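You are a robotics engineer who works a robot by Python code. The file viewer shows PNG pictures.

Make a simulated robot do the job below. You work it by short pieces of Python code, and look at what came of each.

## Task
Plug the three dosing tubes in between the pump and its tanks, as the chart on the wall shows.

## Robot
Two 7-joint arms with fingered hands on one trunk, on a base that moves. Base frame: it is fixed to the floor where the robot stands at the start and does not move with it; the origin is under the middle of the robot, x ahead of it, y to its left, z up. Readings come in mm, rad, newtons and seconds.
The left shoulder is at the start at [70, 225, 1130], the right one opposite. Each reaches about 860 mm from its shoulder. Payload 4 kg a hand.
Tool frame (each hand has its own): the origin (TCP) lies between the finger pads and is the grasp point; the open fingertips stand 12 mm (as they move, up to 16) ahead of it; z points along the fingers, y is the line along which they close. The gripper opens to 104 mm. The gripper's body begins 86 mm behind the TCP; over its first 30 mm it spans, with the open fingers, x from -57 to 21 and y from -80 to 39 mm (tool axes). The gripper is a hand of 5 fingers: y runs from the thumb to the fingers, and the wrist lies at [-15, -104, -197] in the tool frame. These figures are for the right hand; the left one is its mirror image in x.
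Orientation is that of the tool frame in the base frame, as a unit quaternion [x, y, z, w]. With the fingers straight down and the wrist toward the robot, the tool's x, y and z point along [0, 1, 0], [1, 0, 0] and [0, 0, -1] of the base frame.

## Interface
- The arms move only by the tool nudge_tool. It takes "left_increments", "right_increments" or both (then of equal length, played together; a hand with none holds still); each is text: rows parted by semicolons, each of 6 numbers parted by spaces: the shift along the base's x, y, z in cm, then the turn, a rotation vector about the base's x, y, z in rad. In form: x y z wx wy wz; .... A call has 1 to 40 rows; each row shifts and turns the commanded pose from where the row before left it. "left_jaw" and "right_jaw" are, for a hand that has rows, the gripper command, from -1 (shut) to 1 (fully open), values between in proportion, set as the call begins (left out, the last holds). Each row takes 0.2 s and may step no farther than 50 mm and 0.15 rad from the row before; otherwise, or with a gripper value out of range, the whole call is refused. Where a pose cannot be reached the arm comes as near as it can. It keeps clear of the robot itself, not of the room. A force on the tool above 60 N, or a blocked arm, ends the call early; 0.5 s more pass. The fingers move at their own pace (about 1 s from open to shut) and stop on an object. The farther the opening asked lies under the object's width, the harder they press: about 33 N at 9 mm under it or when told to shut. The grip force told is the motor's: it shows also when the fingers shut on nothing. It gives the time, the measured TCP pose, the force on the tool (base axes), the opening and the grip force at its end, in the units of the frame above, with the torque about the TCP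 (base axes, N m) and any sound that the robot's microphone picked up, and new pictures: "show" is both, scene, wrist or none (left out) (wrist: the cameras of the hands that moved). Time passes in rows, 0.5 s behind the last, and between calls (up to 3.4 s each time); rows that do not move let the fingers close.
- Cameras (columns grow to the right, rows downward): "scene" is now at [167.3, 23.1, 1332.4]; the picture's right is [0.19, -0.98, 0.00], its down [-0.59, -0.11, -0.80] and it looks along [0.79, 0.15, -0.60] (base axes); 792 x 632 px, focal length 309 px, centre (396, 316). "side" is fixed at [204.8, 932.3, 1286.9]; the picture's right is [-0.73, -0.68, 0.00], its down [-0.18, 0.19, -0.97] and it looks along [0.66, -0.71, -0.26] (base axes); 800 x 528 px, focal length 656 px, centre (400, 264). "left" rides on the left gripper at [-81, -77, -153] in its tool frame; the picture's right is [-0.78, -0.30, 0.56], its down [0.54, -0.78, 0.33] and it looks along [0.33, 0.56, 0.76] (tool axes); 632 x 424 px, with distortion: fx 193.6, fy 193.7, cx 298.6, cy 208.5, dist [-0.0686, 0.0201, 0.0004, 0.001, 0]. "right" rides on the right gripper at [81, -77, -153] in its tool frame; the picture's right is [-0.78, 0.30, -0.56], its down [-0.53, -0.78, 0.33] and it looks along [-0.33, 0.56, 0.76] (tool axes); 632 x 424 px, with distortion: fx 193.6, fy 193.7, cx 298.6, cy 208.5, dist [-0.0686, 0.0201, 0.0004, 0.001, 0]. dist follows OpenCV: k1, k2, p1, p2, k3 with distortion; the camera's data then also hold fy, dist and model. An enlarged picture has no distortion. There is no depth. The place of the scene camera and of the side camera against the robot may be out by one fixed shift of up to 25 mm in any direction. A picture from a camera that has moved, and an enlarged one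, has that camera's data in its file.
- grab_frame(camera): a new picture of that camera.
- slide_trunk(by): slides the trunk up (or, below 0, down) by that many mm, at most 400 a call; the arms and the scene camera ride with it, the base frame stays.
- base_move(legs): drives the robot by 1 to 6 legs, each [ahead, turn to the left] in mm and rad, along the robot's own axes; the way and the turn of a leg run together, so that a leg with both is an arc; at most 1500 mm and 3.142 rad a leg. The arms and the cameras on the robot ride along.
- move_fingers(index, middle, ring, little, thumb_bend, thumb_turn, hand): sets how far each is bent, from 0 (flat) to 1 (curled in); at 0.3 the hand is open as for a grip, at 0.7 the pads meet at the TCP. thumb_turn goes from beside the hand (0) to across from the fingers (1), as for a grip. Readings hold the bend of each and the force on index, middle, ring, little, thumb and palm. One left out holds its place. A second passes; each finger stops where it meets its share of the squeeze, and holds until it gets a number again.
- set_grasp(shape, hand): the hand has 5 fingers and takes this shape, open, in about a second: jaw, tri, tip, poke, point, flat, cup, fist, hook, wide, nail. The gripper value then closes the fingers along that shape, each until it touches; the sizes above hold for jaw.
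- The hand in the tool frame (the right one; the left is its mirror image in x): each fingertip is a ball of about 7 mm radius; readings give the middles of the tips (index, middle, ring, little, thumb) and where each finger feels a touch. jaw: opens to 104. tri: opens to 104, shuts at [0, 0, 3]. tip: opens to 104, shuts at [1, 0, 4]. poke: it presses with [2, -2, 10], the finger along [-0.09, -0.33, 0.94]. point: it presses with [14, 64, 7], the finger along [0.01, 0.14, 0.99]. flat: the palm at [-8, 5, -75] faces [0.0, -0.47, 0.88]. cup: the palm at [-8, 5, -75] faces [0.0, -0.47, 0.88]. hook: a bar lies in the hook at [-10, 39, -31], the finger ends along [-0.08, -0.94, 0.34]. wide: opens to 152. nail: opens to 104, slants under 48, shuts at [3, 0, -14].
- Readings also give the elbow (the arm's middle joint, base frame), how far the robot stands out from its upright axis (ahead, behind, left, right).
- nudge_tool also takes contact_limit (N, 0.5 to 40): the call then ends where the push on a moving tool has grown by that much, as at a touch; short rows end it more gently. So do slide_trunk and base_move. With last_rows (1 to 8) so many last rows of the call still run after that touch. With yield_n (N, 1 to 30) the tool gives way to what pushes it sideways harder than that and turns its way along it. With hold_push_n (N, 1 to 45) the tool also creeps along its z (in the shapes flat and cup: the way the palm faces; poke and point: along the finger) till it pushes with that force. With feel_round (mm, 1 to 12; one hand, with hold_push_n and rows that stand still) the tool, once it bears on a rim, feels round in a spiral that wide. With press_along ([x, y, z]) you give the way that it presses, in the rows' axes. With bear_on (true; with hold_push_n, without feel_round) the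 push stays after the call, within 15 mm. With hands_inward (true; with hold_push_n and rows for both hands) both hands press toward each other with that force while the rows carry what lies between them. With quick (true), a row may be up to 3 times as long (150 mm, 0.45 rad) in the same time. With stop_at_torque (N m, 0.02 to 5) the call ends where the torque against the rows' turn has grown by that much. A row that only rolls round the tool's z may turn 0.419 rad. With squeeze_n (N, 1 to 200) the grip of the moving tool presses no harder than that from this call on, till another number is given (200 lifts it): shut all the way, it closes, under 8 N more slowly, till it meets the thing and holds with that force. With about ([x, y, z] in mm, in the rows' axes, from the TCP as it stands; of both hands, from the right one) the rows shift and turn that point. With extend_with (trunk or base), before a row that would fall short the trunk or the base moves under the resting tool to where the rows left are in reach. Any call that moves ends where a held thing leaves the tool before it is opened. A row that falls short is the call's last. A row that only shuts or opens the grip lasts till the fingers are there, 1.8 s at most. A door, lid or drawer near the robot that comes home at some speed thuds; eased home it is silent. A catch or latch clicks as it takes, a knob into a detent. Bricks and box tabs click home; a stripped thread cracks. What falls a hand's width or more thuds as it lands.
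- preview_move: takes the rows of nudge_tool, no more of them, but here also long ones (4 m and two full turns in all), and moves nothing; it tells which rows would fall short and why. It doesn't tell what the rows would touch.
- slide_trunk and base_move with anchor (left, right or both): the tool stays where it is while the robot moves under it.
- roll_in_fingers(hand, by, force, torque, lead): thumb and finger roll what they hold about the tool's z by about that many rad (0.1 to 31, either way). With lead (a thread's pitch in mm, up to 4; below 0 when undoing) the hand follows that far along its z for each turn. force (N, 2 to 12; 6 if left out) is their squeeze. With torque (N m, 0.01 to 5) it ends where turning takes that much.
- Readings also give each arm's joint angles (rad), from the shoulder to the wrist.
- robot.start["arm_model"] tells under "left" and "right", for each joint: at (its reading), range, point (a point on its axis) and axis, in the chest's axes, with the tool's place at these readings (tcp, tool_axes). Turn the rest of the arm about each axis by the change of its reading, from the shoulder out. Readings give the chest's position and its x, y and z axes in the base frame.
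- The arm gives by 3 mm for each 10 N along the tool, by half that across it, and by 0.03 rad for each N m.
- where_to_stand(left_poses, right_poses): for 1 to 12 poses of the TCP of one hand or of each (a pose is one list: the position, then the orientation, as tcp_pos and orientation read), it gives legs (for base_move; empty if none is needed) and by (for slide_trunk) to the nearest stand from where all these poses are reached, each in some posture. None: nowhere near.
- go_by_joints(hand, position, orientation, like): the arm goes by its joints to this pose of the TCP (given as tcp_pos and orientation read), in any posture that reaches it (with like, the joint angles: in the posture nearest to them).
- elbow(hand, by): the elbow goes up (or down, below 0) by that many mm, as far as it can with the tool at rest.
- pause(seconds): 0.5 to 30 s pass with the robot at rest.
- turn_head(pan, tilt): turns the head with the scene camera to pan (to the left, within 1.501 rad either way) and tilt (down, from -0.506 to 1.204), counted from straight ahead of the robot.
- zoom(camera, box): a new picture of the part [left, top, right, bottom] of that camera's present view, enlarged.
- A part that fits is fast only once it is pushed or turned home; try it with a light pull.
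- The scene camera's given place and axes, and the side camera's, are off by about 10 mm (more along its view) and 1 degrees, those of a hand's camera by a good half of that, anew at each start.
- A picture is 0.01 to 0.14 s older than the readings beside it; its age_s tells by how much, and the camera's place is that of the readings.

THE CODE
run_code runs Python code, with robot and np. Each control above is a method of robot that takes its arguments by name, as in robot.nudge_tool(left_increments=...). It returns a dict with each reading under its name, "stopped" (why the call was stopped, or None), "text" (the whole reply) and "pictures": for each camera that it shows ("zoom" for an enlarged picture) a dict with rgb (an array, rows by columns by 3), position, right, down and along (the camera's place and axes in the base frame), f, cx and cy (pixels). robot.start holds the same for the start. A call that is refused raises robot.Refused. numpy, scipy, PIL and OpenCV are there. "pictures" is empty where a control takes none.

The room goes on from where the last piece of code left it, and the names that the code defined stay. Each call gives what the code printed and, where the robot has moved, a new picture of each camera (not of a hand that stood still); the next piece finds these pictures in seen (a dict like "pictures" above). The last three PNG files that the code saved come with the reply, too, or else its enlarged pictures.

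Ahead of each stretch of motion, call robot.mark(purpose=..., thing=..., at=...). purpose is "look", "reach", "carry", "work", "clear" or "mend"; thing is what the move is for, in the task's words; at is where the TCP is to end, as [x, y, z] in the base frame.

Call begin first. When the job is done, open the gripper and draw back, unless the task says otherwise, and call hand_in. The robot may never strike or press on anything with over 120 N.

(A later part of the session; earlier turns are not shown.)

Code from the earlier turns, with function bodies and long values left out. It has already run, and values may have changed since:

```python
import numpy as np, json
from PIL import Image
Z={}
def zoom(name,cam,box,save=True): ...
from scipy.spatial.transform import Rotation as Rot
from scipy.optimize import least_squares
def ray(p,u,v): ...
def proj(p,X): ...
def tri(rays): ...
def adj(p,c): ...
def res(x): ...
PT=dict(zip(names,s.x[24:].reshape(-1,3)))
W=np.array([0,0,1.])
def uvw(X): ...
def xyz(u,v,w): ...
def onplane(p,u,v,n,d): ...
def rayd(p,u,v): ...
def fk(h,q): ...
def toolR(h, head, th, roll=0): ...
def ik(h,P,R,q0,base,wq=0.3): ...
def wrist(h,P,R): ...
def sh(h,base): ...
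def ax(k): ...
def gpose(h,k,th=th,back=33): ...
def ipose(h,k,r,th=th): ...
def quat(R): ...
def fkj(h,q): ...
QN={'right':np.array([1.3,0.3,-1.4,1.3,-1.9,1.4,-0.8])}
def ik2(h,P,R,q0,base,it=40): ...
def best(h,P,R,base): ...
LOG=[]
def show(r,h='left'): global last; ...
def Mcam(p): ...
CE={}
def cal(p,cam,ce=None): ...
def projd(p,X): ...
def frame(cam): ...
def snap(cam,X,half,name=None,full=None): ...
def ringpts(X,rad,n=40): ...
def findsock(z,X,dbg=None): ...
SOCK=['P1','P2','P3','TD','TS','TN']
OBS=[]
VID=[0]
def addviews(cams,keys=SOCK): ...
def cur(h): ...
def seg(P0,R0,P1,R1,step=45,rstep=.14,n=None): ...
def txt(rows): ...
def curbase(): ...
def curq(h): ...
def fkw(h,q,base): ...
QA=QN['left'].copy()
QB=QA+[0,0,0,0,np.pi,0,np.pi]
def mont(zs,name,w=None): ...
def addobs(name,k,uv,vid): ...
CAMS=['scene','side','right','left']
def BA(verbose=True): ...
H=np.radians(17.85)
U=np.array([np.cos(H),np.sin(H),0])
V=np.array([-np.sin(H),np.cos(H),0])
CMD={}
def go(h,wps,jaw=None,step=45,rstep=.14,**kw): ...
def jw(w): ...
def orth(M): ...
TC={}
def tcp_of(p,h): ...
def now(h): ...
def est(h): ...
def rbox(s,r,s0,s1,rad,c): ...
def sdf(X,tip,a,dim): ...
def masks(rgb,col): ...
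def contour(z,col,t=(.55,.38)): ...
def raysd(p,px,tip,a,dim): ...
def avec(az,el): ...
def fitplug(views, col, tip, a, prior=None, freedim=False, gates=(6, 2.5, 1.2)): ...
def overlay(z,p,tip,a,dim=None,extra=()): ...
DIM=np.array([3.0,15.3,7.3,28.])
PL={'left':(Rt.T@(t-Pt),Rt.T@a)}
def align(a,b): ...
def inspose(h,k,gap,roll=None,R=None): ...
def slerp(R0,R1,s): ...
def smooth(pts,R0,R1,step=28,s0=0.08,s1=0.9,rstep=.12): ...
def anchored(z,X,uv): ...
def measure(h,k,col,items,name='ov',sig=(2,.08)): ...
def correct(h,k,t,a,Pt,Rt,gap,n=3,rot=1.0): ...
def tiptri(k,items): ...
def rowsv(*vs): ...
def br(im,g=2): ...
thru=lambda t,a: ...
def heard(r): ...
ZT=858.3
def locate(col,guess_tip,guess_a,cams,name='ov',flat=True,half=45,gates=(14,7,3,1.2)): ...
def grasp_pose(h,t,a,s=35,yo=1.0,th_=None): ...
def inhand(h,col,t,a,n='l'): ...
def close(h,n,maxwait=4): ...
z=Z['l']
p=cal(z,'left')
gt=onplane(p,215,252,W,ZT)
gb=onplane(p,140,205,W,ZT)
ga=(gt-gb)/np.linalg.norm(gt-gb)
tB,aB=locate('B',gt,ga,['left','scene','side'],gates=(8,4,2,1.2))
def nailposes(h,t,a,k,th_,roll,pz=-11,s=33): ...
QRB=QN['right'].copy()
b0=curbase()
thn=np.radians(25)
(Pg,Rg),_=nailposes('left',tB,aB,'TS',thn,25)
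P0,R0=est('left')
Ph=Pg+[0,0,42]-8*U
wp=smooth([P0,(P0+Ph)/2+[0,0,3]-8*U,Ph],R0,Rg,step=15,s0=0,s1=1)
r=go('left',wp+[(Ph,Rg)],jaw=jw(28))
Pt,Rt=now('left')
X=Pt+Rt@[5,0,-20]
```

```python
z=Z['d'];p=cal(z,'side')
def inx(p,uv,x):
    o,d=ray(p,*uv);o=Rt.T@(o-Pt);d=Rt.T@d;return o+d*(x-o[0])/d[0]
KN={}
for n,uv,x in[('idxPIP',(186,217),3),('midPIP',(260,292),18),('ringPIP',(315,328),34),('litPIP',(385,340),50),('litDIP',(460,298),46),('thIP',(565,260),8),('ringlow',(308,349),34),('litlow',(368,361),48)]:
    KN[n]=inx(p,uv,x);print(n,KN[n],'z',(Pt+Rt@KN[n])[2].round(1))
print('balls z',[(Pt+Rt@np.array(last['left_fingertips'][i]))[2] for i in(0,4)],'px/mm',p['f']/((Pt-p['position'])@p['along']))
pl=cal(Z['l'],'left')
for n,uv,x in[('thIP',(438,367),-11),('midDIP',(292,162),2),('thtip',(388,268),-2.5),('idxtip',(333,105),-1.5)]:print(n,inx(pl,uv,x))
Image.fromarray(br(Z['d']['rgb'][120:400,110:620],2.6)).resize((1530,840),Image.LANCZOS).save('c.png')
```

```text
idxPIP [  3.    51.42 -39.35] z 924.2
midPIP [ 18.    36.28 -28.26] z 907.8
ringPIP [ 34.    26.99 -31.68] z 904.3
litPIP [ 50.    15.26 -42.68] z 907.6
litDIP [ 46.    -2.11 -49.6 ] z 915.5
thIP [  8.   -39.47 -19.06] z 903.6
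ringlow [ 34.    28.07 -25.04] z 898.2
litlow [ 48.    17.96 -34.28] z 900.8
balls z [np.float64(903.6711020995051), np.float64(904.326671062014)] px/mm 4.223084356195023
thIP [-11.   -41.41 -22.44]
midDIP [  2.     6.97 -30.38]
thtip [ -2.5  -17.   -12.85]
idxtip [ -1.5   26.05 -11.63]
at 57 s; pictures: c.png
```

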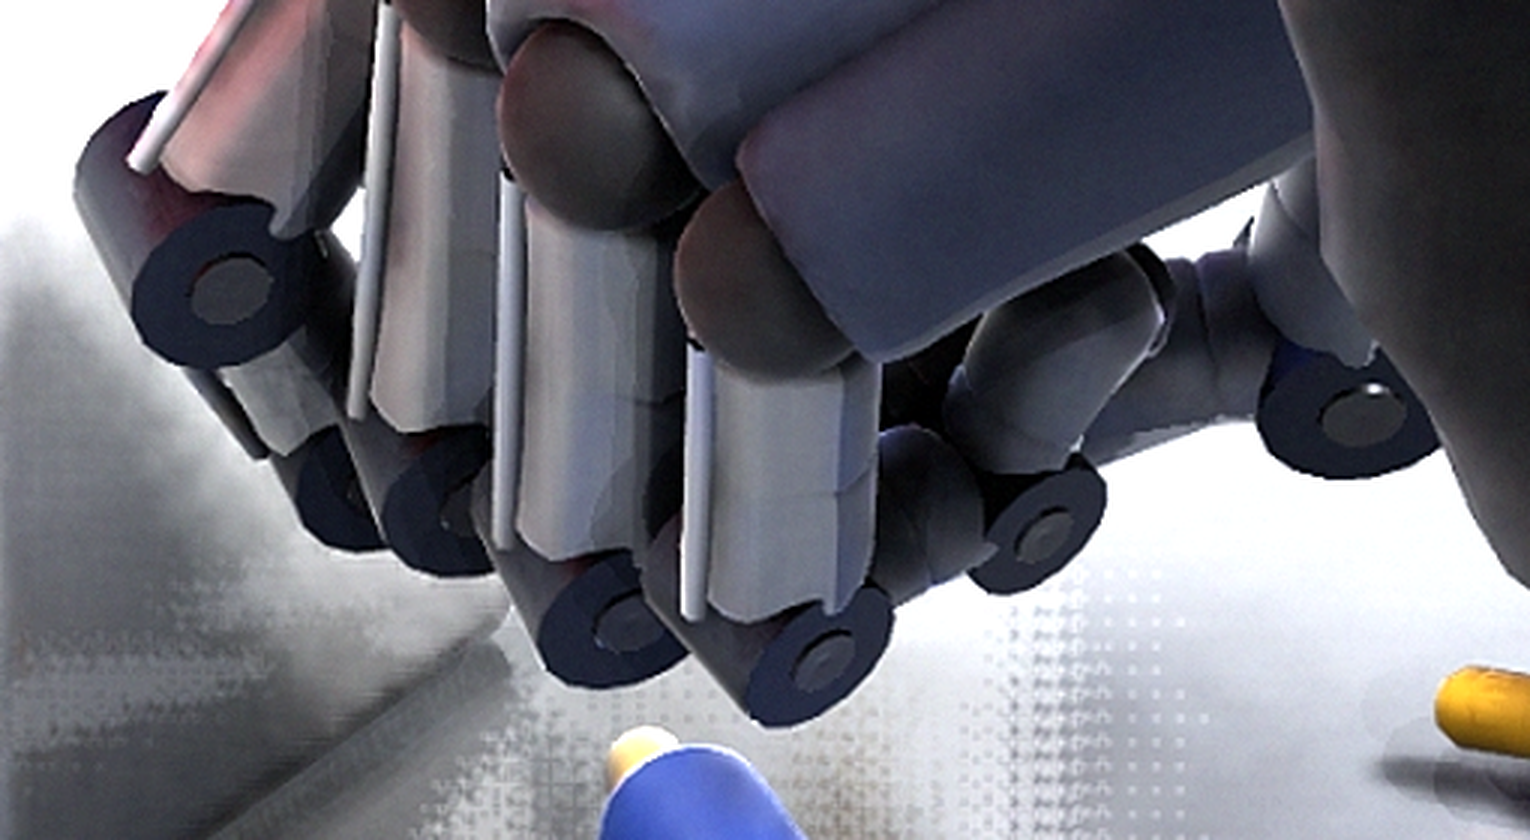

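```python
z=Z['l'];tB,aB,_,n=fitplug([(z,cal(z,'left'))],'B',tB,aB,prior=lambda t,a:[((t-29*a)[2]-ZT)/.2,a[2]/.01],gates=(4,2,1.2));print(uvw(tB),np.degrees(np.arctan2(aB@V,aB@U)),n)
thn=np.radians(22)
def nailgrasp(h,t,a,s=37,yo=2.0,th_=None):
    R=toolR(h,np.arctan2(a[1],a[0]),thn if th_ is None else th_);G=t-s*a;G[2]=857.3
    return G-R@[-2.5 if h=='left' else 2.5,yo,-15],R
Pg,Rg=nailgrasp('left',tB,aB);print(uvw(Pg))
CMD['left']=est('left')
r=go('left',[(Pg+[0,0,22],Rg,12),(Pg+[0,0,6],Rg,5),(Pg+[0,0,-2],Rg,1)],contact_limit=2.5);CMD.clear();print(r.get('left_touch'),r['left_fingertips'])
Pt,Rt=now('left');print('balls z',[(Pt+Rt@np.array(last['left_fingertips'][i]))[2] for i in(0,4)],uvw(Pt))
X=tB-33*aB
snap('left',X,38,'l');snap('side',X,40,'d');snap('right',X,40,'r');None
```

```text
[ 971.16 -133.25  858.32] -48.253934947705424 [120]
[ 947.23 -109.44  842.46]
stopped: stopped in row 15 (left hand): the force on the tool changed by as much as was asked; the commanded pose now lies on the row's line, as far along as the tool got t 61.0
 uvw [ 946.28 -109.85  844.  ] F(uvw) [0.68 1.15 0.9 ] T [-0.04, -0.01, 0.0] w 27.9 g 0.1 ff [0.0, 0.0, 0.0, 0.0, 2.0, 0.0]
 | left joints allow a turn about the tool's z of: [3.316, -1.571]
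 | stopped in row 15 (left hand): the force on the tool changed by as much as was asked; the commanded pose now lies on the row's line, as far along as the tool got
 err [-0.95 -0.41  3.54] [-0.15 -0.44 -0.43] tips [-1.5, 21.2, -14.7] [-1.9, -21.9, -15.0]
[None, None, None, None, [2.8, -24.6, -7.1]] [[-1.5, 21.2, -14.7], [9.8, -3.5, -47.5], [25.0, -6.4, -55.0], [36.5, -9.0, -61.8], [-1.9, -21.9, -15.0]]
balls z [np.float64(858.829366313718), np.float64(859.2597525849736)] [ 948.05 -110.73  844.66]
at 61 s; pictures: scene, left, side, l.png, d.png, r.png
```

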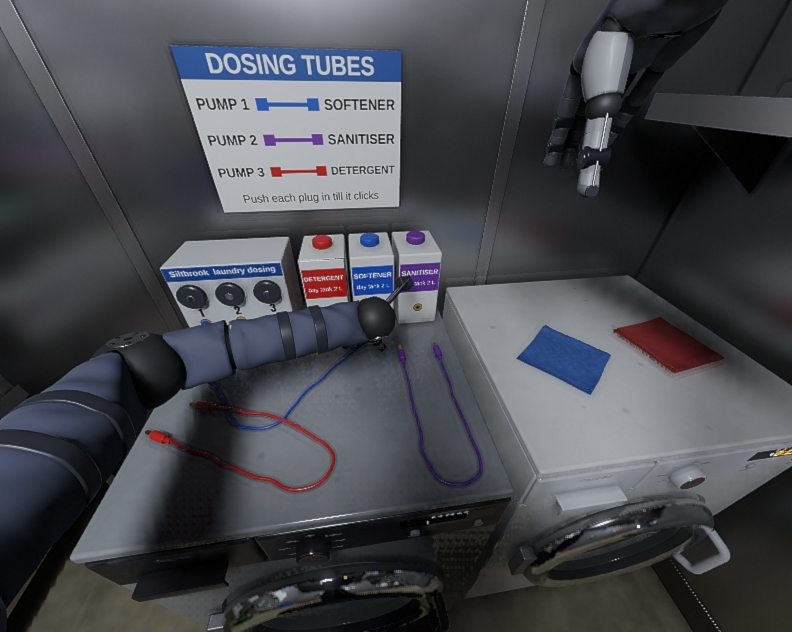

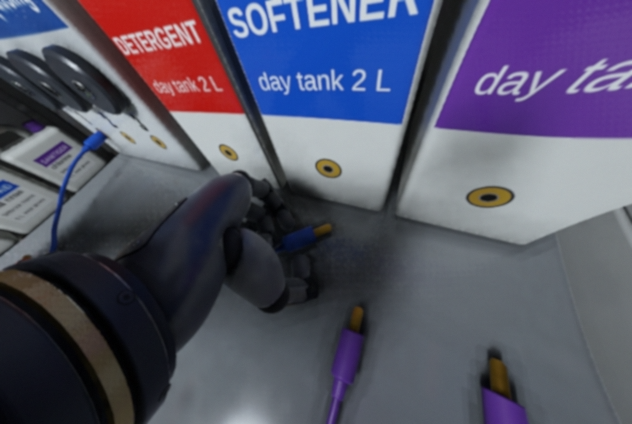

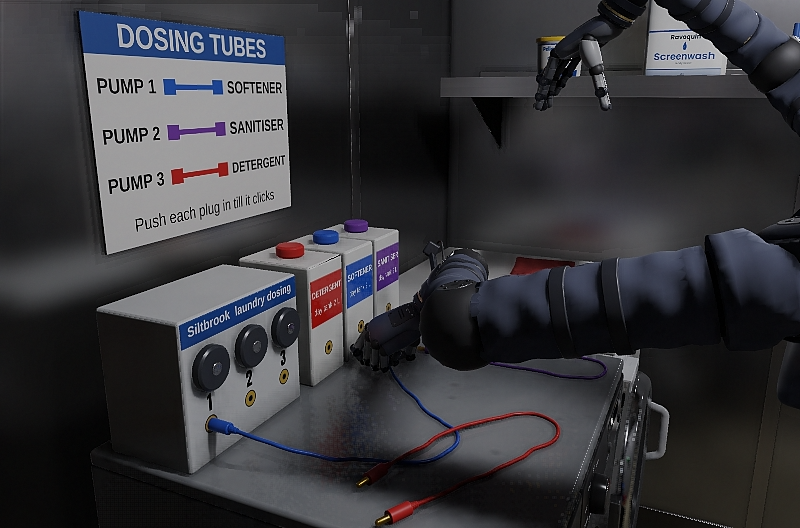

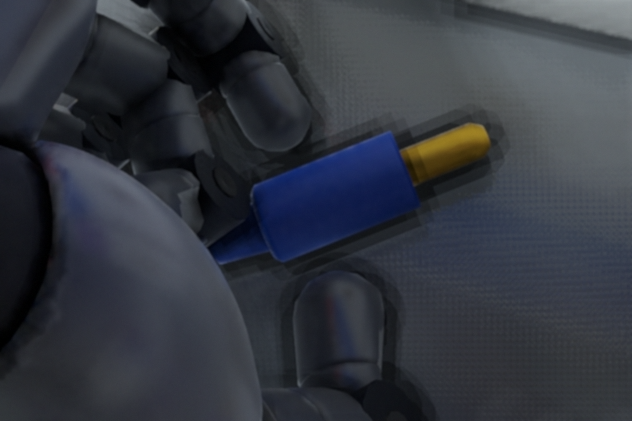

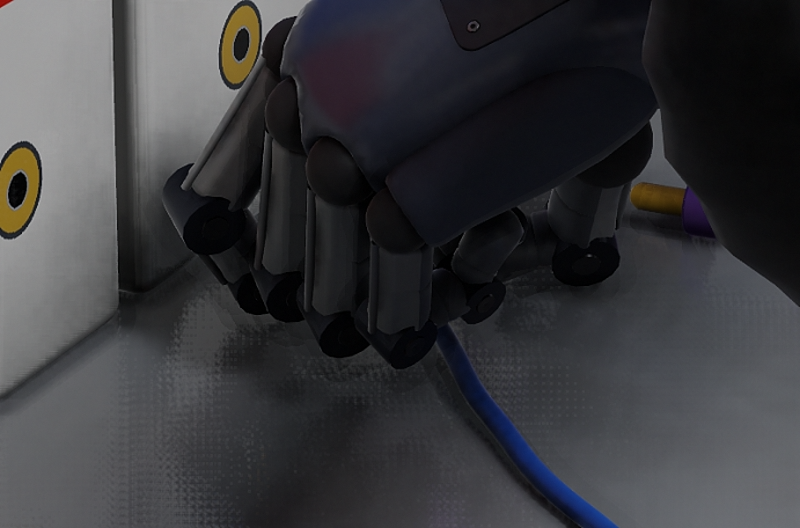

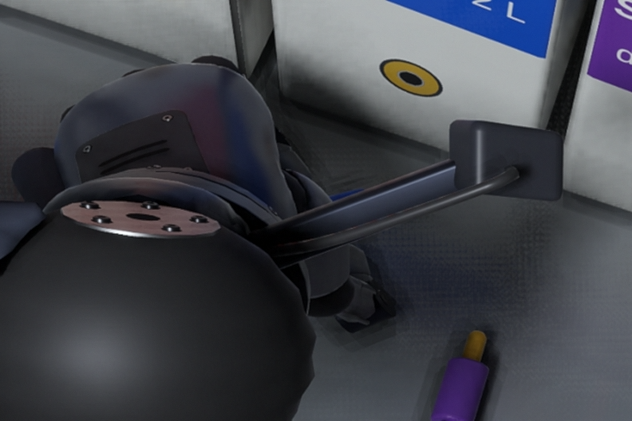

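```python
r=close('left',8)
snap('left',X,38,'l0')
r=robot.nudge_tool(left_increments=rowsv(4*W,4*W,4*W,0*W));show(r);print(r['left_fingertips'],r.get('left_touch'),r['left_bend'])
snap('left',X+12*W,38,'l');snap('side',X,40,'d');None
```

```text
stopped: None t 62.8
 uvw [ 946.25 -109.94  843.5 ] F(uvw) [ 0.98 -0.21  0.7 ] T [-0.04, 0.04, 0.01] w 10.5 g 3.9 ff [4.0, 0.0, 0.0, 0.1, 3.9, 0.0]
 | left joints allow a turn about the tool's z of: [3.316, -1.571]
stopped: None t 63.3
 uvw [ 946.25 -109.94  843.5 ] F(uvw) [ 0.17 -1.11  0.3 ] T [0.02, -0.02, 0.0] w 10.4 g 3.0 ff [3.8, 0.0, 0.1, 0.0, 3.8, 0.0]
stopped: None t 63.8
 uvw [ 946.25 -109.94  843.5 ] F(uvw) [-0.45  0.25  0.6 ] T [0.01, -0.01, 0.01] w 10.4 g 3.9 ff [4.0, 0.0, 0.0, 0.0, 3.9, 0.0]
stopped: None t 64.3
 uvw [ 946.25 -109.94  843.5 ] F(uvw) [-0.16  0.16  0.5 ] T [0.02, 0.01, 0.0] w 10.4 g 3.9 ff [4.0, 0.0, 0.0, 0.0, 3.9, 0.1]
stopped: None t 64.8
 uvw [ 946.25 -109.94  843.5 ] F(uvw) [0.53 0.99 0.6 ] T [0.01, 0.01, -0.03] w 10.4 g 3.8 ff [3.9, 0.1, 0.0, 0.1, 3.8, 0.0]
[-3.0, 12.2, -13.4] [-2.9, -13.9, -14.5] [[-3.0, 6.9, -12.9], None, None, None, [-3.3, -9.1, -15.5]]
stopped: None t 65.7
 uvw [ 947.19 -108.67  855.5 ] F(uvw) [-0.16  0.47  0.1 ] T [0.0, -0.01, 0.01] w 10.2 g 3.6 ff [3.5, 0.0, 0.1, 0.0, 3.5, 0.0]
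 | left joints allow a turn about the tool's z of: [3.491, -1.571]
[[-3.0, 12.2, -13.4], [9.5, -4.1, -55.3], [25.4, -6.1, -61.0], [36.2, -6.7, -67.2], [-2.9, -13.9, -14.5]] [[-3.3, 5.5, -13.7], None, None, None, [-3.1, -7.6, -14.8]] [0.74, 0.98, 0.99, 1.0, 0.5, 1.0]
at 66 s; pictures: scene, left, side, l0.png, l.png, d.png
```

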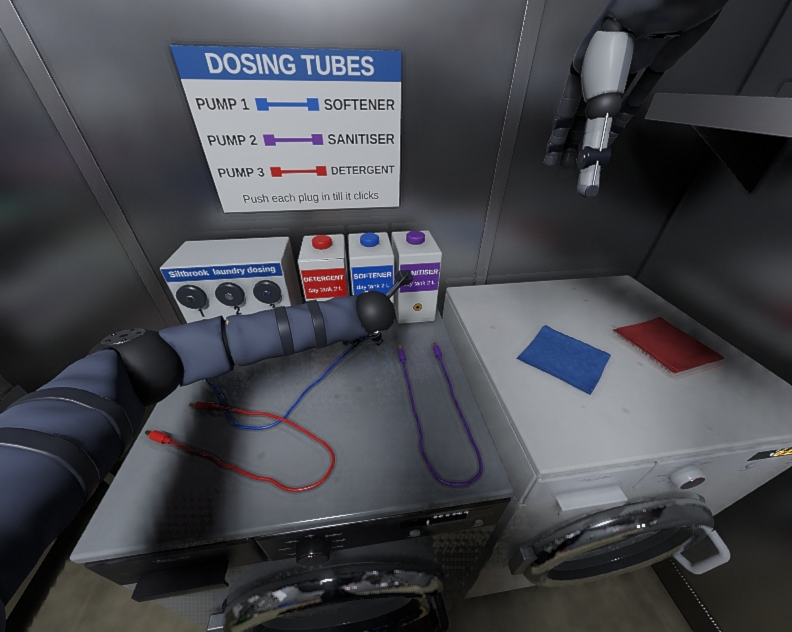

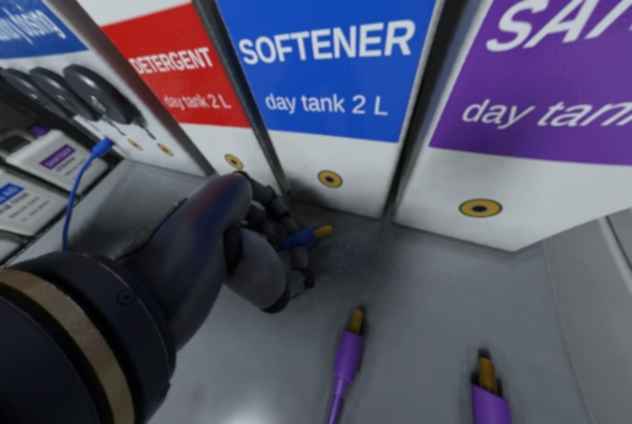

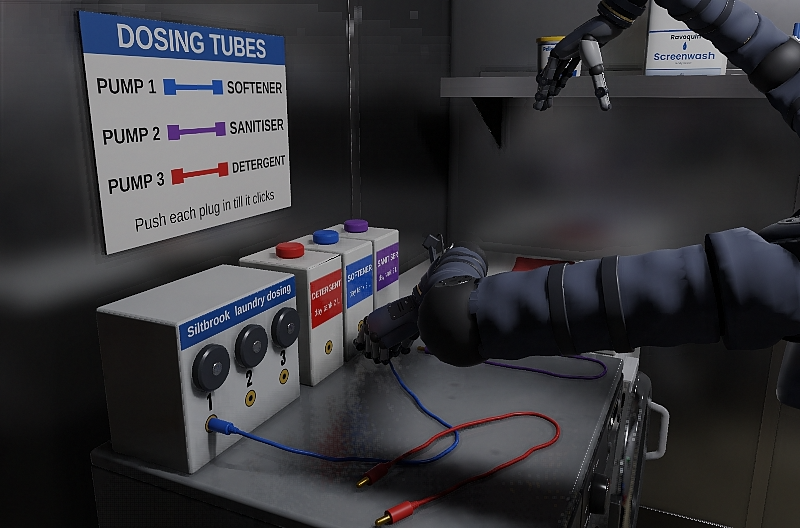

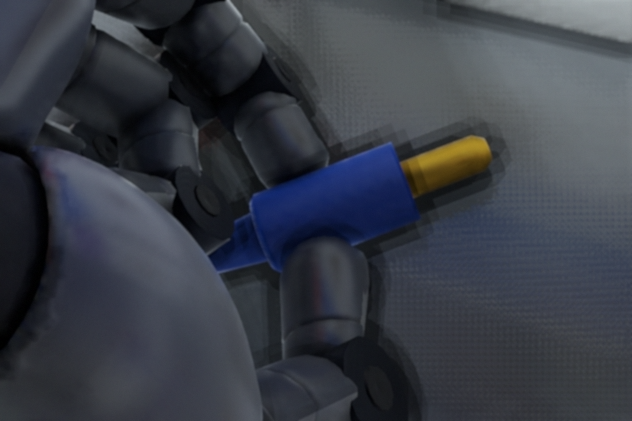

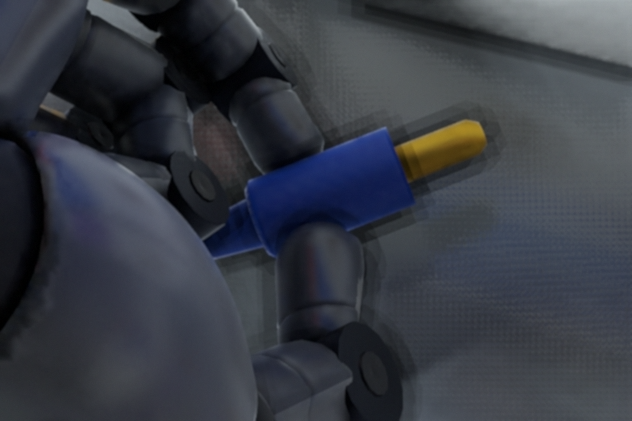

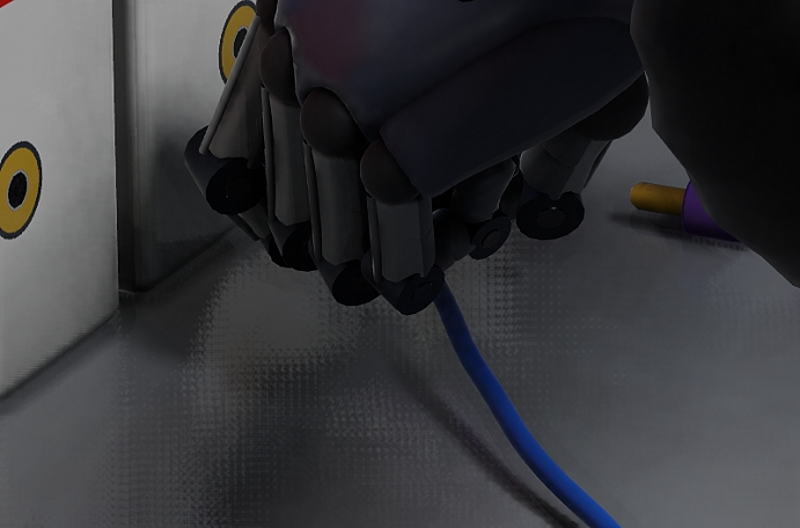

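```python
inhand('left','B',tB,aB,'l0')
th=thn
P0,R0=est('left');P1_,R1_=inspose('left','TS',20,roll=24);print(uvw(P0),uvw(P1_))
wp=smooth([P0,P0+[0,0,16]-5*U-4*V,P1_-2*U+3*V-4*W,P1_],R0,R1_,step=12,s0=.05,s1=.95,rstep=.1)
CMD['left']=(P0,R0)
t_=go('left',wp+[(P1_+42*U,R1_)],preview=True)
cam=[uvw(P+R@TC['left'][0]) for P,R in wp+[(P1_+42*U,R1_)]];print(np.array(cam).round()[::3],cam[-1])
if 'short' not in t_:
    robot.mark(purpose='carry',thing='blue dosing tube plug to the softener tank',at=P1_.tolist())
    r=go('left',wp+[(P1_,R1_)]);print(r.get('left_touch'),r['left_joint angles'])
CMD.clear()
X=PT['TS']-24*U
snap('left',X,38,'l');snap('scene',X,38,'s');snap('right',X,38,'r');snap('side',X,38,'d');mont([Z['s'],Z['r']],'sr');Image.fromarray(Z['l']['rgb']).save('l2.png');Image.fromarray(br(Z['d']['rgb'])).save('d2.png')
```

```text
in hand (array([-35.35,   1.37,   0.11]), array([-0.93, -0.02,  0.38])) [179]
[ 948.1  -108.83  856.23] [ 947.72 -131.4   889.87]
15 rows every row is in reach
left fingertips at the last pose, as now bent (base frame): [[974.0, 192.0, 897.0], [949.0, 183.0, 934.0], [934.0, 176.0, 934.0], [921.0, 171.0, 936.0], [981.0, 171.0, 908.0]]
[[ 900. -173. 1031.]
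 [ 914. -166. 1044.]
 [ 935. -156. 1061.]
 [ 955. -142. 1072.]
 [ 966. -130. 1077.]] [1008.47 -131.23 1078.82]
stopped: None t 68.8
 uvw [ 947.33 -131.72  887.9 ] F(uvw) [-0.06 -0.19  0.3 ] T [0.02, 0.02, -0.02] w 10.2 g 3.6 ff [3.7, 0.1, 0.0, 0.1, 3.5, 0.1]
 | left joints allow a turn about the tool's z of: [6.283, -0.873]
 err [-0.39 -0.32 -1.97] [-0.18  0.1   0.27] tips [-3.0, 12.2, -13.4] [-2.9, -13.9, -14.5]
[[-2.8, 6.7, -14.2], None, None, None, [-3.1, -8.4, -15.2]] [1.288, 0.234, -1.155, 1.094, 0.77, -1.819, 2.806]
at 71 s; pictures: scene, left, side, sr.png, l2.png, d2.png
```

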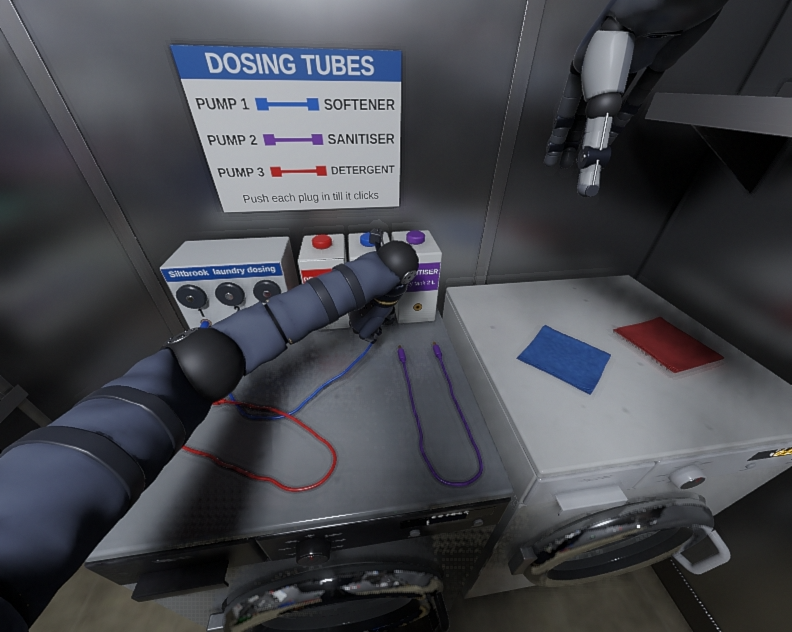

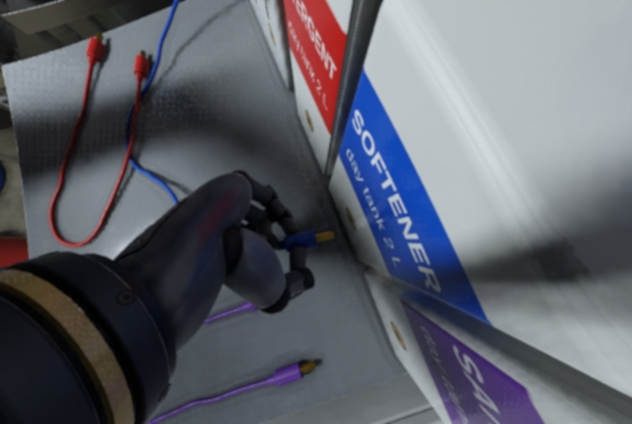

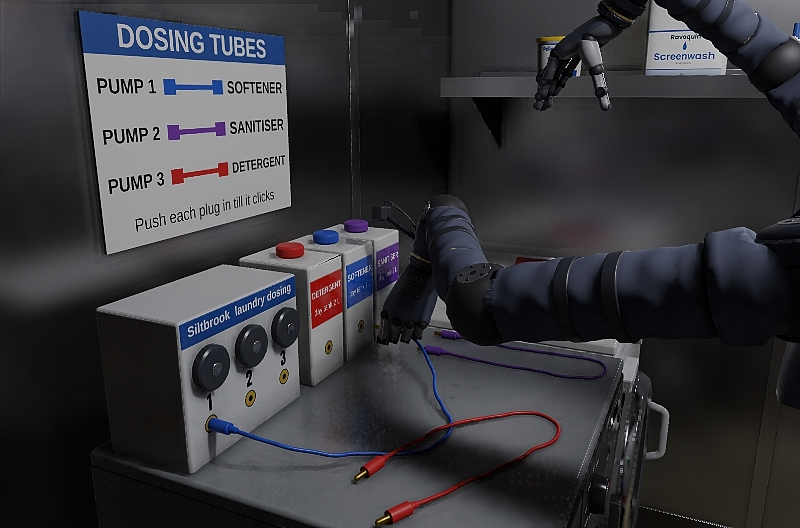

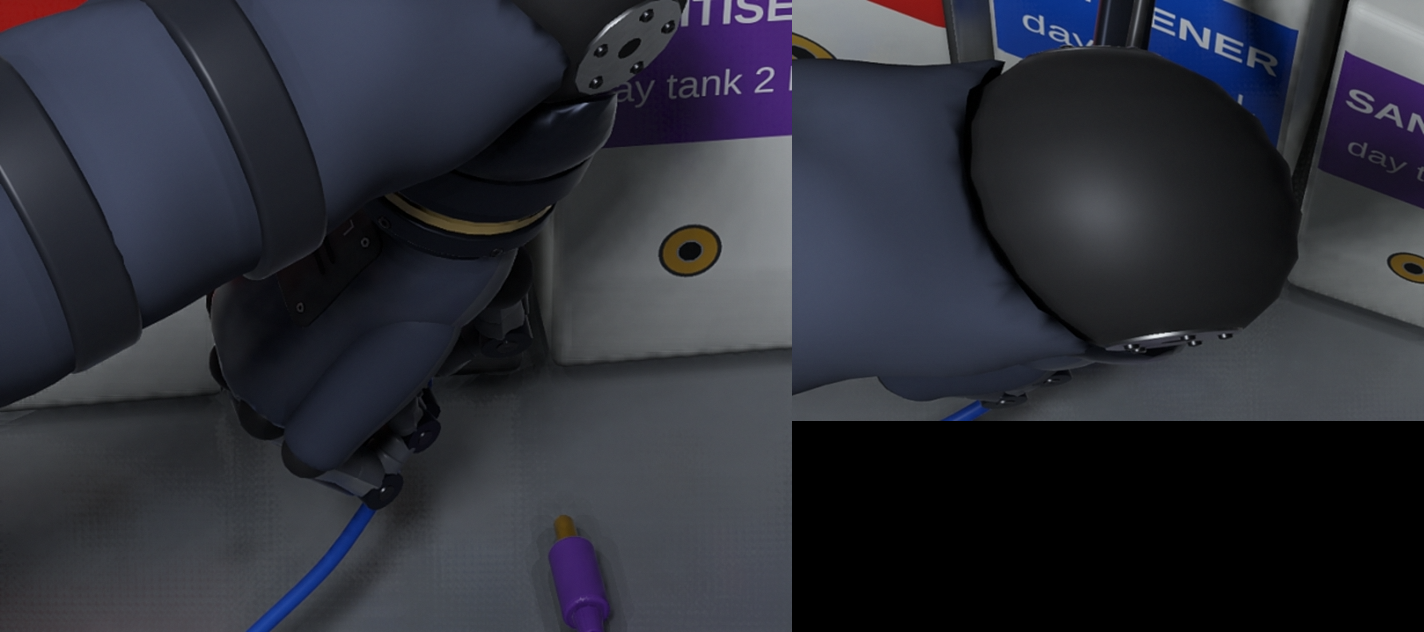

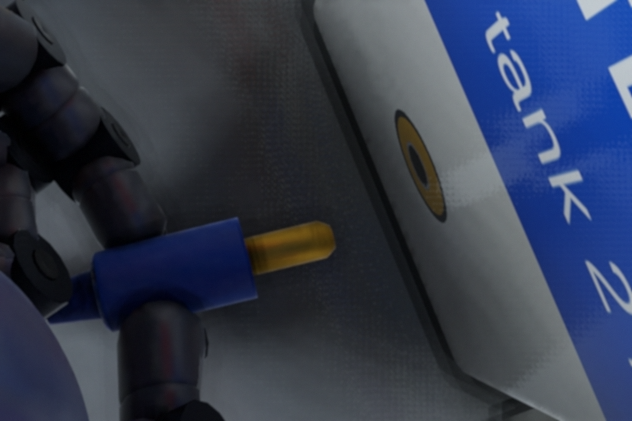

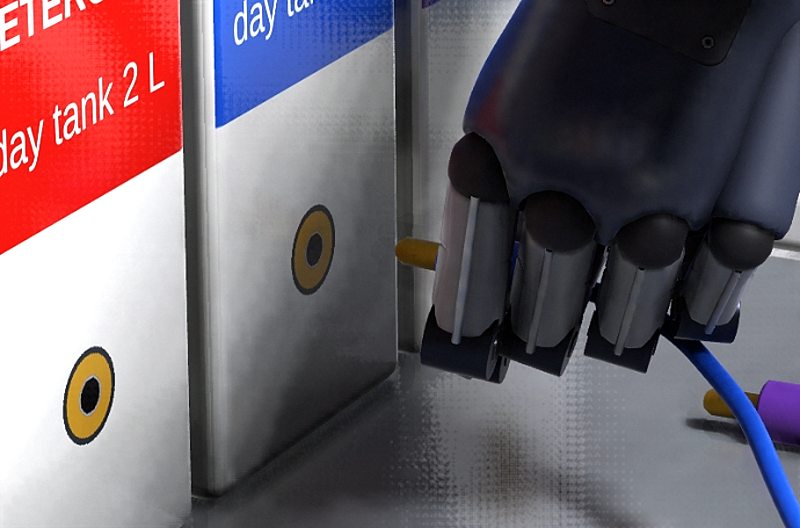

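```python
PL['left']=(PL['left'][0]+[0,-7,0],Rot.from_rotvec([0,0,.2]).apply(PL['left'][1]))
t,a,Pt,Rt=measure('left','TS','B',[('l',None),('d',None)],sig=(2,.15))
```

```text
l no socket
d no socket
pts [182, 32] tip-socket uvw [-22.86  -6.08   1.66] yaw,pitch deg [-7.26  5.66] in tool [-35.37  -3.88  -0.94] [-0.93 -0.18  0.33]
at 72 s; pictures: ov.png
```

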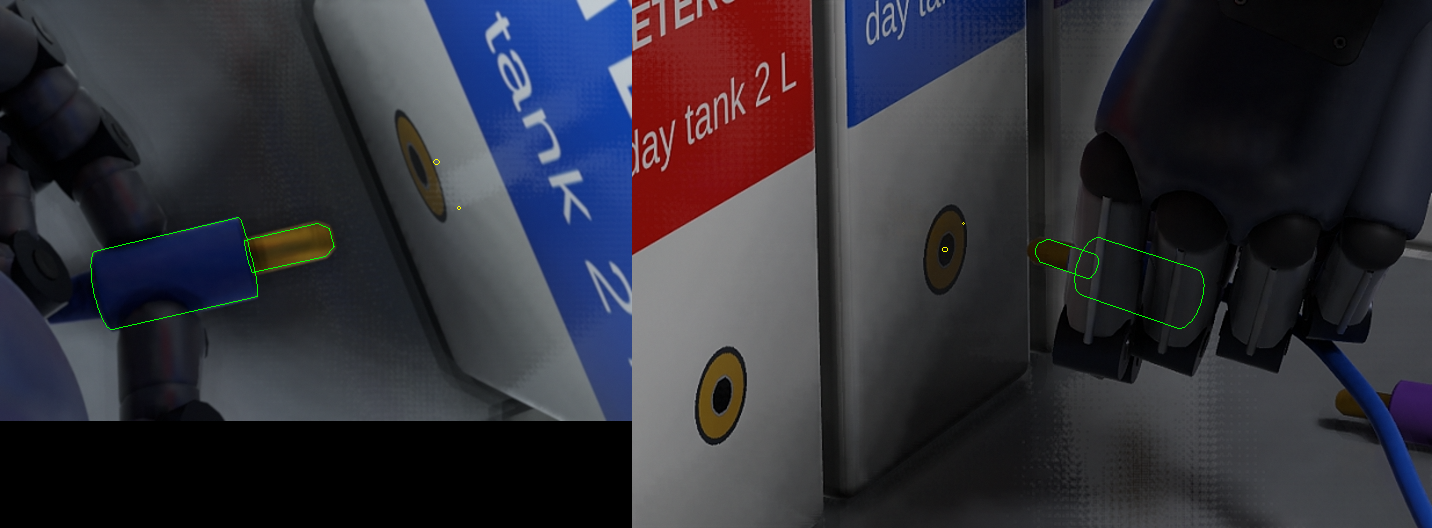

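View /workdir/runs/start0/ov.png

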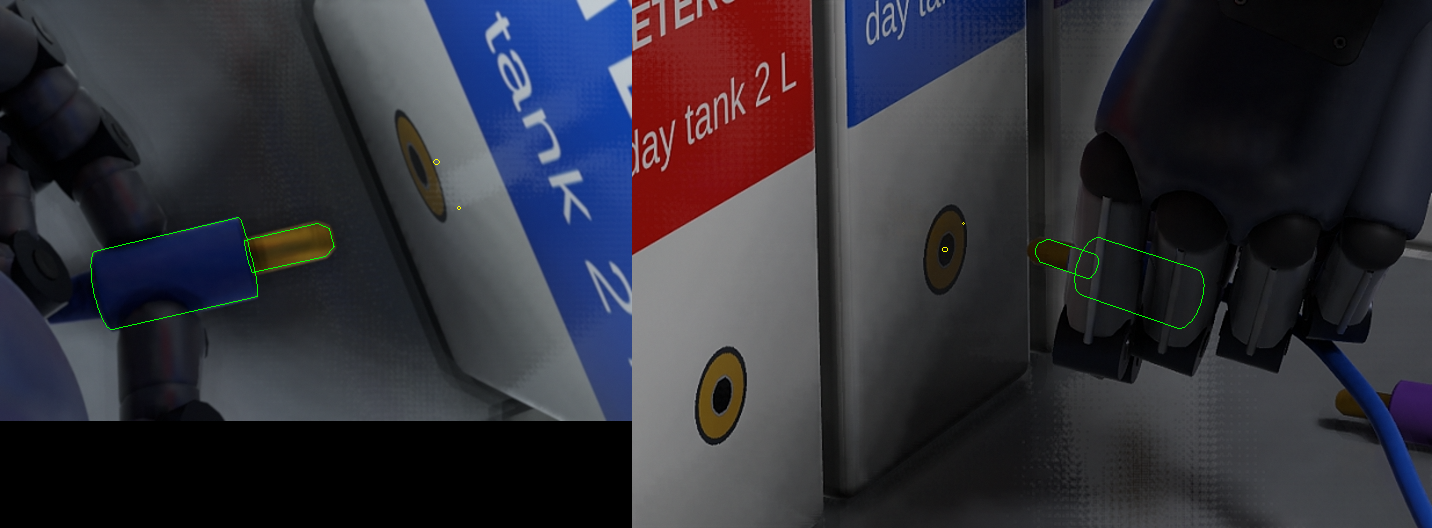

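```python
VID[0]+=1;addobs('l','TS',(420,165.5),VID[0]);BA(2)
t,a,Pt,Rt=measure('left','TS','B',[('l',(420,165.5)),('d',(313,249.5))],sig=(2,.15))
im=np.array(Image.open('ov.png'));Image.fromarray(br(im[120:400,880:1250],2.2)).resize((1110,840),Image.LANCZOS).save('c.png')
```

```text
cost 34.47600642794077 n 123
scene [22.18  2.07 -1.97] [-0.55  0.44 -0.33] sd [2.3  3.18 2.01]
side [ 4.66 -7.12 26.  ] [ 0.49 -0.18  0.14] sd [3.23 4.09 2.66]
right [ 6.45  2.85 -2.07] [-0.22 -0.32  0.03] sd [2.25 2.53 2.68]
left [-5.12 -2.39 -0.9 ] [0.17 0.62 0.05] sd [1.17 1.4  2.  ]
P1 [997.92 249.32 904.24] [1.2  0.88 2.2 ]
P2 [997.85 174.62 904.21] [1.13 0.79 2.2 ]
P3 [997.78  99.66 904.17] [1.1  0.74 2.2 ]
TD [997.6  -20.39 904.2 ] [1.12 0.76 2.2 ]
TN [ 997.22 -229.7   904.23] [1.38 1.04 2.2 ]
TS [ 997.39 -125.03  904.23] [1.19 0.86 2.2 ]
l socket [420.  165.5] shift [ 0.27 -0.18  0.05]
d socket [313.  249.5] shift [-0.02 -0.   -0.02]
pts [183, 38] tip-socket uvw [-20.31  -6.48   1.9 ] yaw,pitch deg [-7.31  7.61] in tool [-35.78  -6.26  -3.5 ] [-0.93 -0.19  0.3 ]
at 72 s; pictures: ov.png, c.png
```

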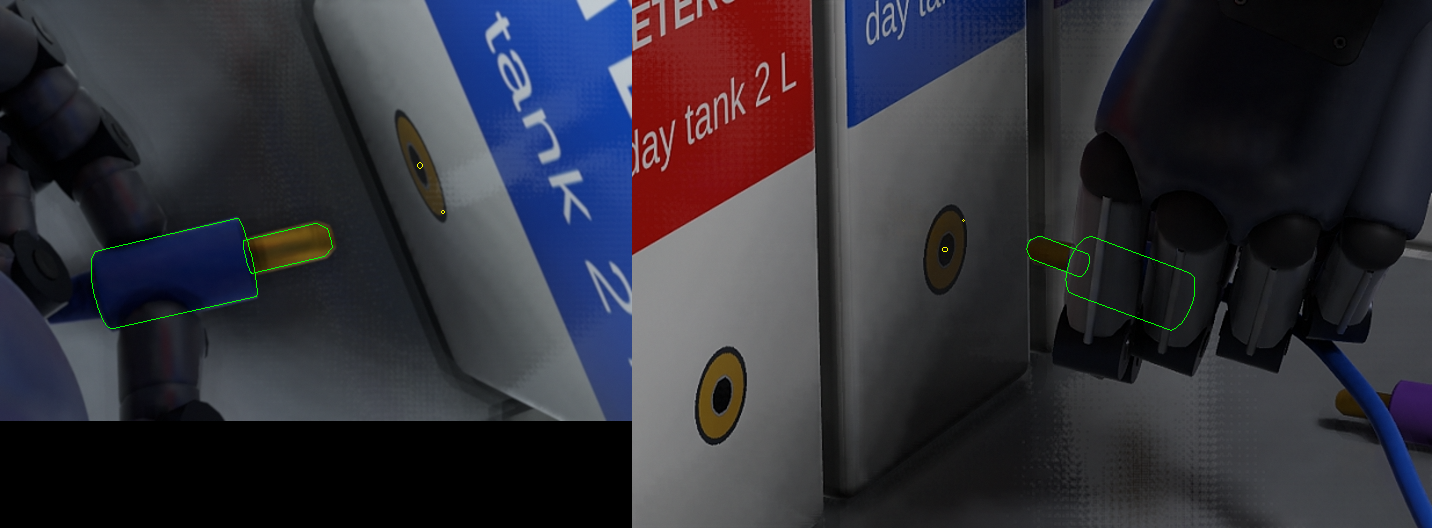

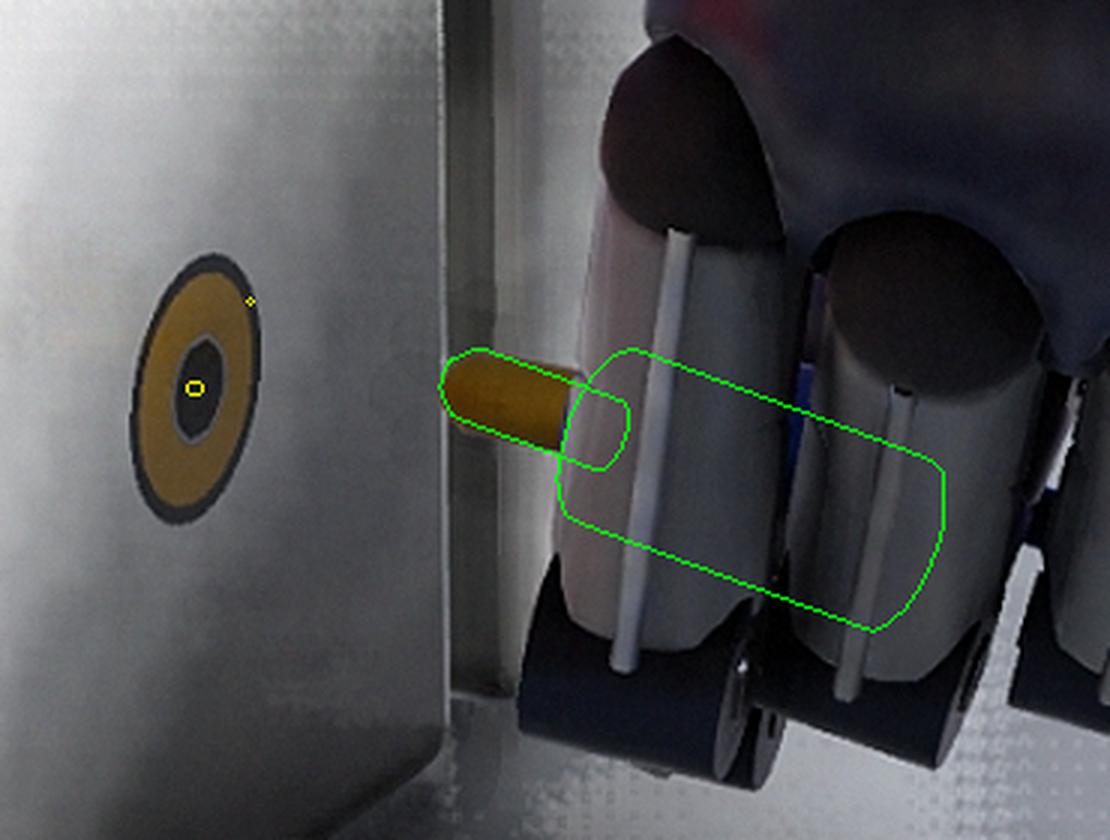

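```python
import inspect
src=BA.__code__
def BA(verbose=True):
    keys=sorted({o[2] for o in OBS});vids=sorted({o[0] for o in OBS if o[1]!='side'});nk=len(keys)
    ci=np.array([CAMS.index(o[1]) for o in OBS]);ki=np.array([keys.index(o[2]) for o in OBS]);vi=np.array([vids.index(o[0]) if o[1]!='side' else -1 for o in OBS])
    M=np.array([Mcam(o[3]) for o in OBS]);Uu,_,Vt=np.linalg.svd(M);M=Uu@Vt;pos=np.array([o[3]['position'] for o in OBS])
    nx=np.array([(o[4]-[o[3]['cx'],o[3]['cy']])/o[3]['f'] for o in OBS]);sg=np.array([(.25 if o[0]>0 else .5) if len(o[2])==2 else .8 for o in OBS])
    def res(x):
        c=x[:24].reshape(4,6);P=x[24:24+3*nk].reshape(-1,3);v=np.r_[x[24+3*nk:].reshape(-1,6),np.zeros((1,6))]
        cc=c[ci]+v[vi];d=np.einsum('nji,nj->ni',M,P[ki]-pos)-cc[:,:3];d=Rot.from_rotvec(-cc[:,3:]).apply(d)
        e=(d[:,:2]-nx*d[:,2:])/np.sqrt(1+(nx**2).sum(1))[:,None]/sg[:,None]
        pri=c/np.array([[15]*3+[.012]*3,[15]*3+[.012]*3,[5]*3+[.008]*3,[5]*3+[.008]*3])
        zs=np.array([P[keys.index(k)][2] for k in SOCK]);us=np.array([P[keys.index(k)]@U for k in SOCK]);vv=np.array([P[keys.index(k)]@V for k in SOCK])
        us=us-np.polyval(np.polyfit(vv,us,1),vv);zp=np.mean([P[keys.index(k)][2] for k in('B1t','B2t','V1t','V2t','V1b','V2b')])
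        return np.r_[e.ravel(),pri.ravel(),(v[:-1]/([.8]*3+[.002]*3)).ravel(),(zs-zs.mean())/.2,us/.5,(zp-857.4)/.4]
    x0=np.r_[np.concatenate([CE[c] for c in CAMS]),np.concatenate([PT[k] for k in keys]),np.zeros(6*len(vids))]
    s=least_squares(res,x0,x_scale='jac',loss='soft_l1',f_scale=2)
    for i,c in enumerate(CAMS):CE[c]=s.x[6*i:6*i+6]
    for i,k in enumerate(keys):PT[k]=s.x[24+3*i:27+3*i]
    print('cost',s.cost,'n',len(OBS))
    for i,c in enumerate(CAMS):print(c,CE[c][:3],np.degrees(CE[c][3:]))
    print({k:uvw(PT[k]).round(1).tolist() for k in SOCK})
BA();ZT=857.4
pl_=anchored(Z['l'],PT['TS'],(420,165.5))[0];pd_=anchored(Z['d'],PT['TS'],(313,249.5))[0]
def c2d(x,y):return np.array([880-632+x/3,120+y/3])
man=np.array([c2d(*q) for q in[(480,349),(530,360),(577,371),(462,433),(510,443),(557,452),(440,385),(450,358),(446,418),(805,365)]])
t0=PT['TS']+xyz(-20.3,-6.5,1.9)
t,a,_,n=fitplug([(Z['l'],pl_)],'B',t0,avec(H-.127,.04),prior=lambda t,a:raysd(pd_,man,t,a,DIM+[.15,0,0,0])[0]/.15,gates=(3,1.5,1.2))
Pt,Rt=now('left');print(n,uvw(t-PT['TS']),np.degrees([np.arcsin(a@V),np.arcsin(a[2])]),'s37 in tool',Rt.T@(t-37*a-Pt),Rt.T@a,raysd(pd_,man,t,a,DIM)[0])
mont([overlay(Z['l'],pl_,t,a),br(overlay(Z['d'],pd_,t,a))],'ov')
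```

```text
cost 31.27278693033205 n 123
scene [22.22  4.87  0.57] [-0.51  0.49 -0.3 ]
side [ 3.64 -4.02 26.63] [ 0.48 -0.17  0.16]
right [4.48 3.62 0.3 ] [-0.24 -0.22  0.08]
left [-3.68 -0.99  2.6 ] [0.24 0.65 0.06]
{'P1': [999.6, 248.9, 900.3], 'P2': [999.5, 174.1, 900.2], 'P3': [999.3, 99.0, 900.2], 'TD': [999.1, -21.1, 900.2], 'TS': [998.8, -125.9, 900.3], 'TN': [998.6, -230.8, 900.2]}
[179] [-20.01  -6.58   1.05] [-7.64 -0.87] s37 in tool [ -2.67  -0.23 -14.44] [-0.89 -0.14  0.43] [ 0.45  0.39 -0.13  0.5   0.5   0.15 -0.06  0.31  0.07  0.1 ]
at 72 s; pictures: ov.png
```

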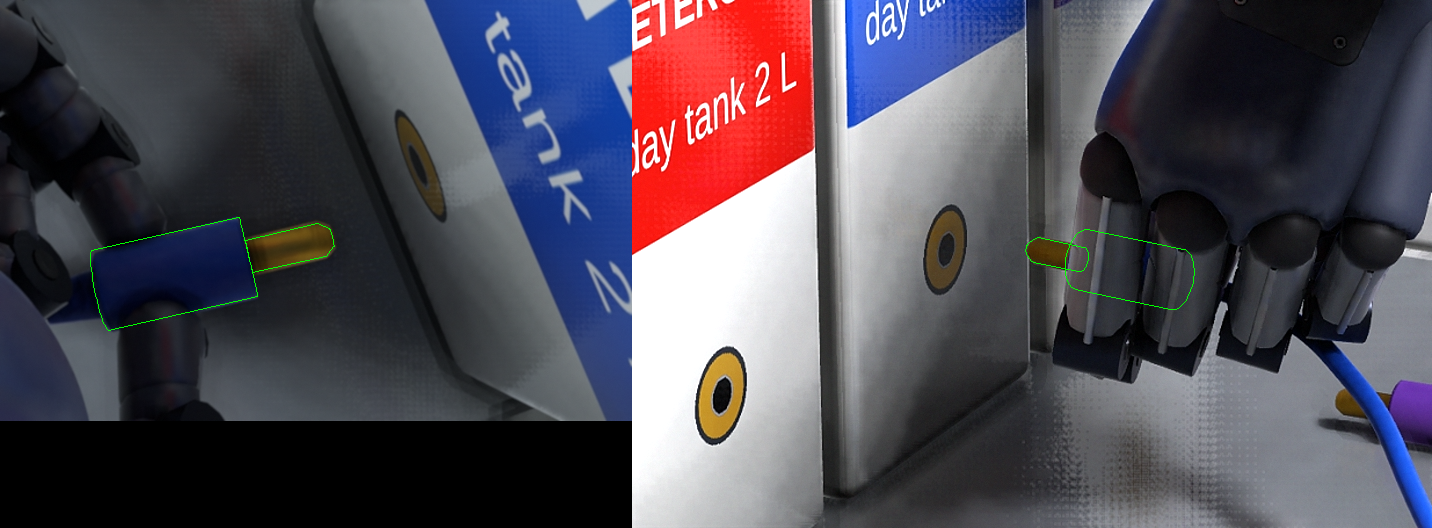

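```python
robot.mark(purpose='work',thing='blue dosing tube plug into the softener tank',at=(Pt+35*U).tolist())
r=correct('left','TS',t,a,Pt,Rt,6,n=4);print(r.get('left_touch'),r['left_joint angles'])
X=PT['TS']-16*U
snap('left',X,32,'l');snap('side',X,30,'d')
def pinch(h):
    r=[x for x in LOG if h+'_fingertips' in x][-1];return (np.array(r[h+'_fingertips'][0])+r[h+'_fingertips'][4])/2
def crop(z,X,half,name,g=2,k=4):
    p=cal(z,z['cam']);c=proj(p,X);x0,y0=int(c[0]-half*1.4),int(c[1]-half);im=Image.fromarray(br(z['rgb'],g)).crop((x0,y0,x0+int(2.8*half),y0+2*half));im.resize((im.width*k,im.height*k),Image.LANCZOS).save(name+'.png');print(name,'origin',x0,y0,'k',k,'socket pred',(c-[x0,y0])*k)
crop(Z['d'],PT['TS'],70,'c',2.2,5)
```

```text
stopped: None t 73.7
 uvw [ 961.98 -129.61  887.9 ] F(uvw) [-0.44 -0.7  -0.5 ] T [-0.03, 0.05, -0.02] w 10.2 g 3.9 ff [4.4, 0.0, 0.1, 0.0, 4.2, 0.0]
 | left joints allow a turn about the tool's z of: [6.283, -0.698]
[[-3.0, 6.0, -14.3], None, None, None, [-3.9, -7.4, -14.4]] [1.306, 0.18, -1.145, 0.969, 0.74, -1.813, 2.873]
c origin 245 186 k 5 socket pred [494.57 352.41]
at 75 s; pictures: scene, left, side, l.png, d.png, c.png
```

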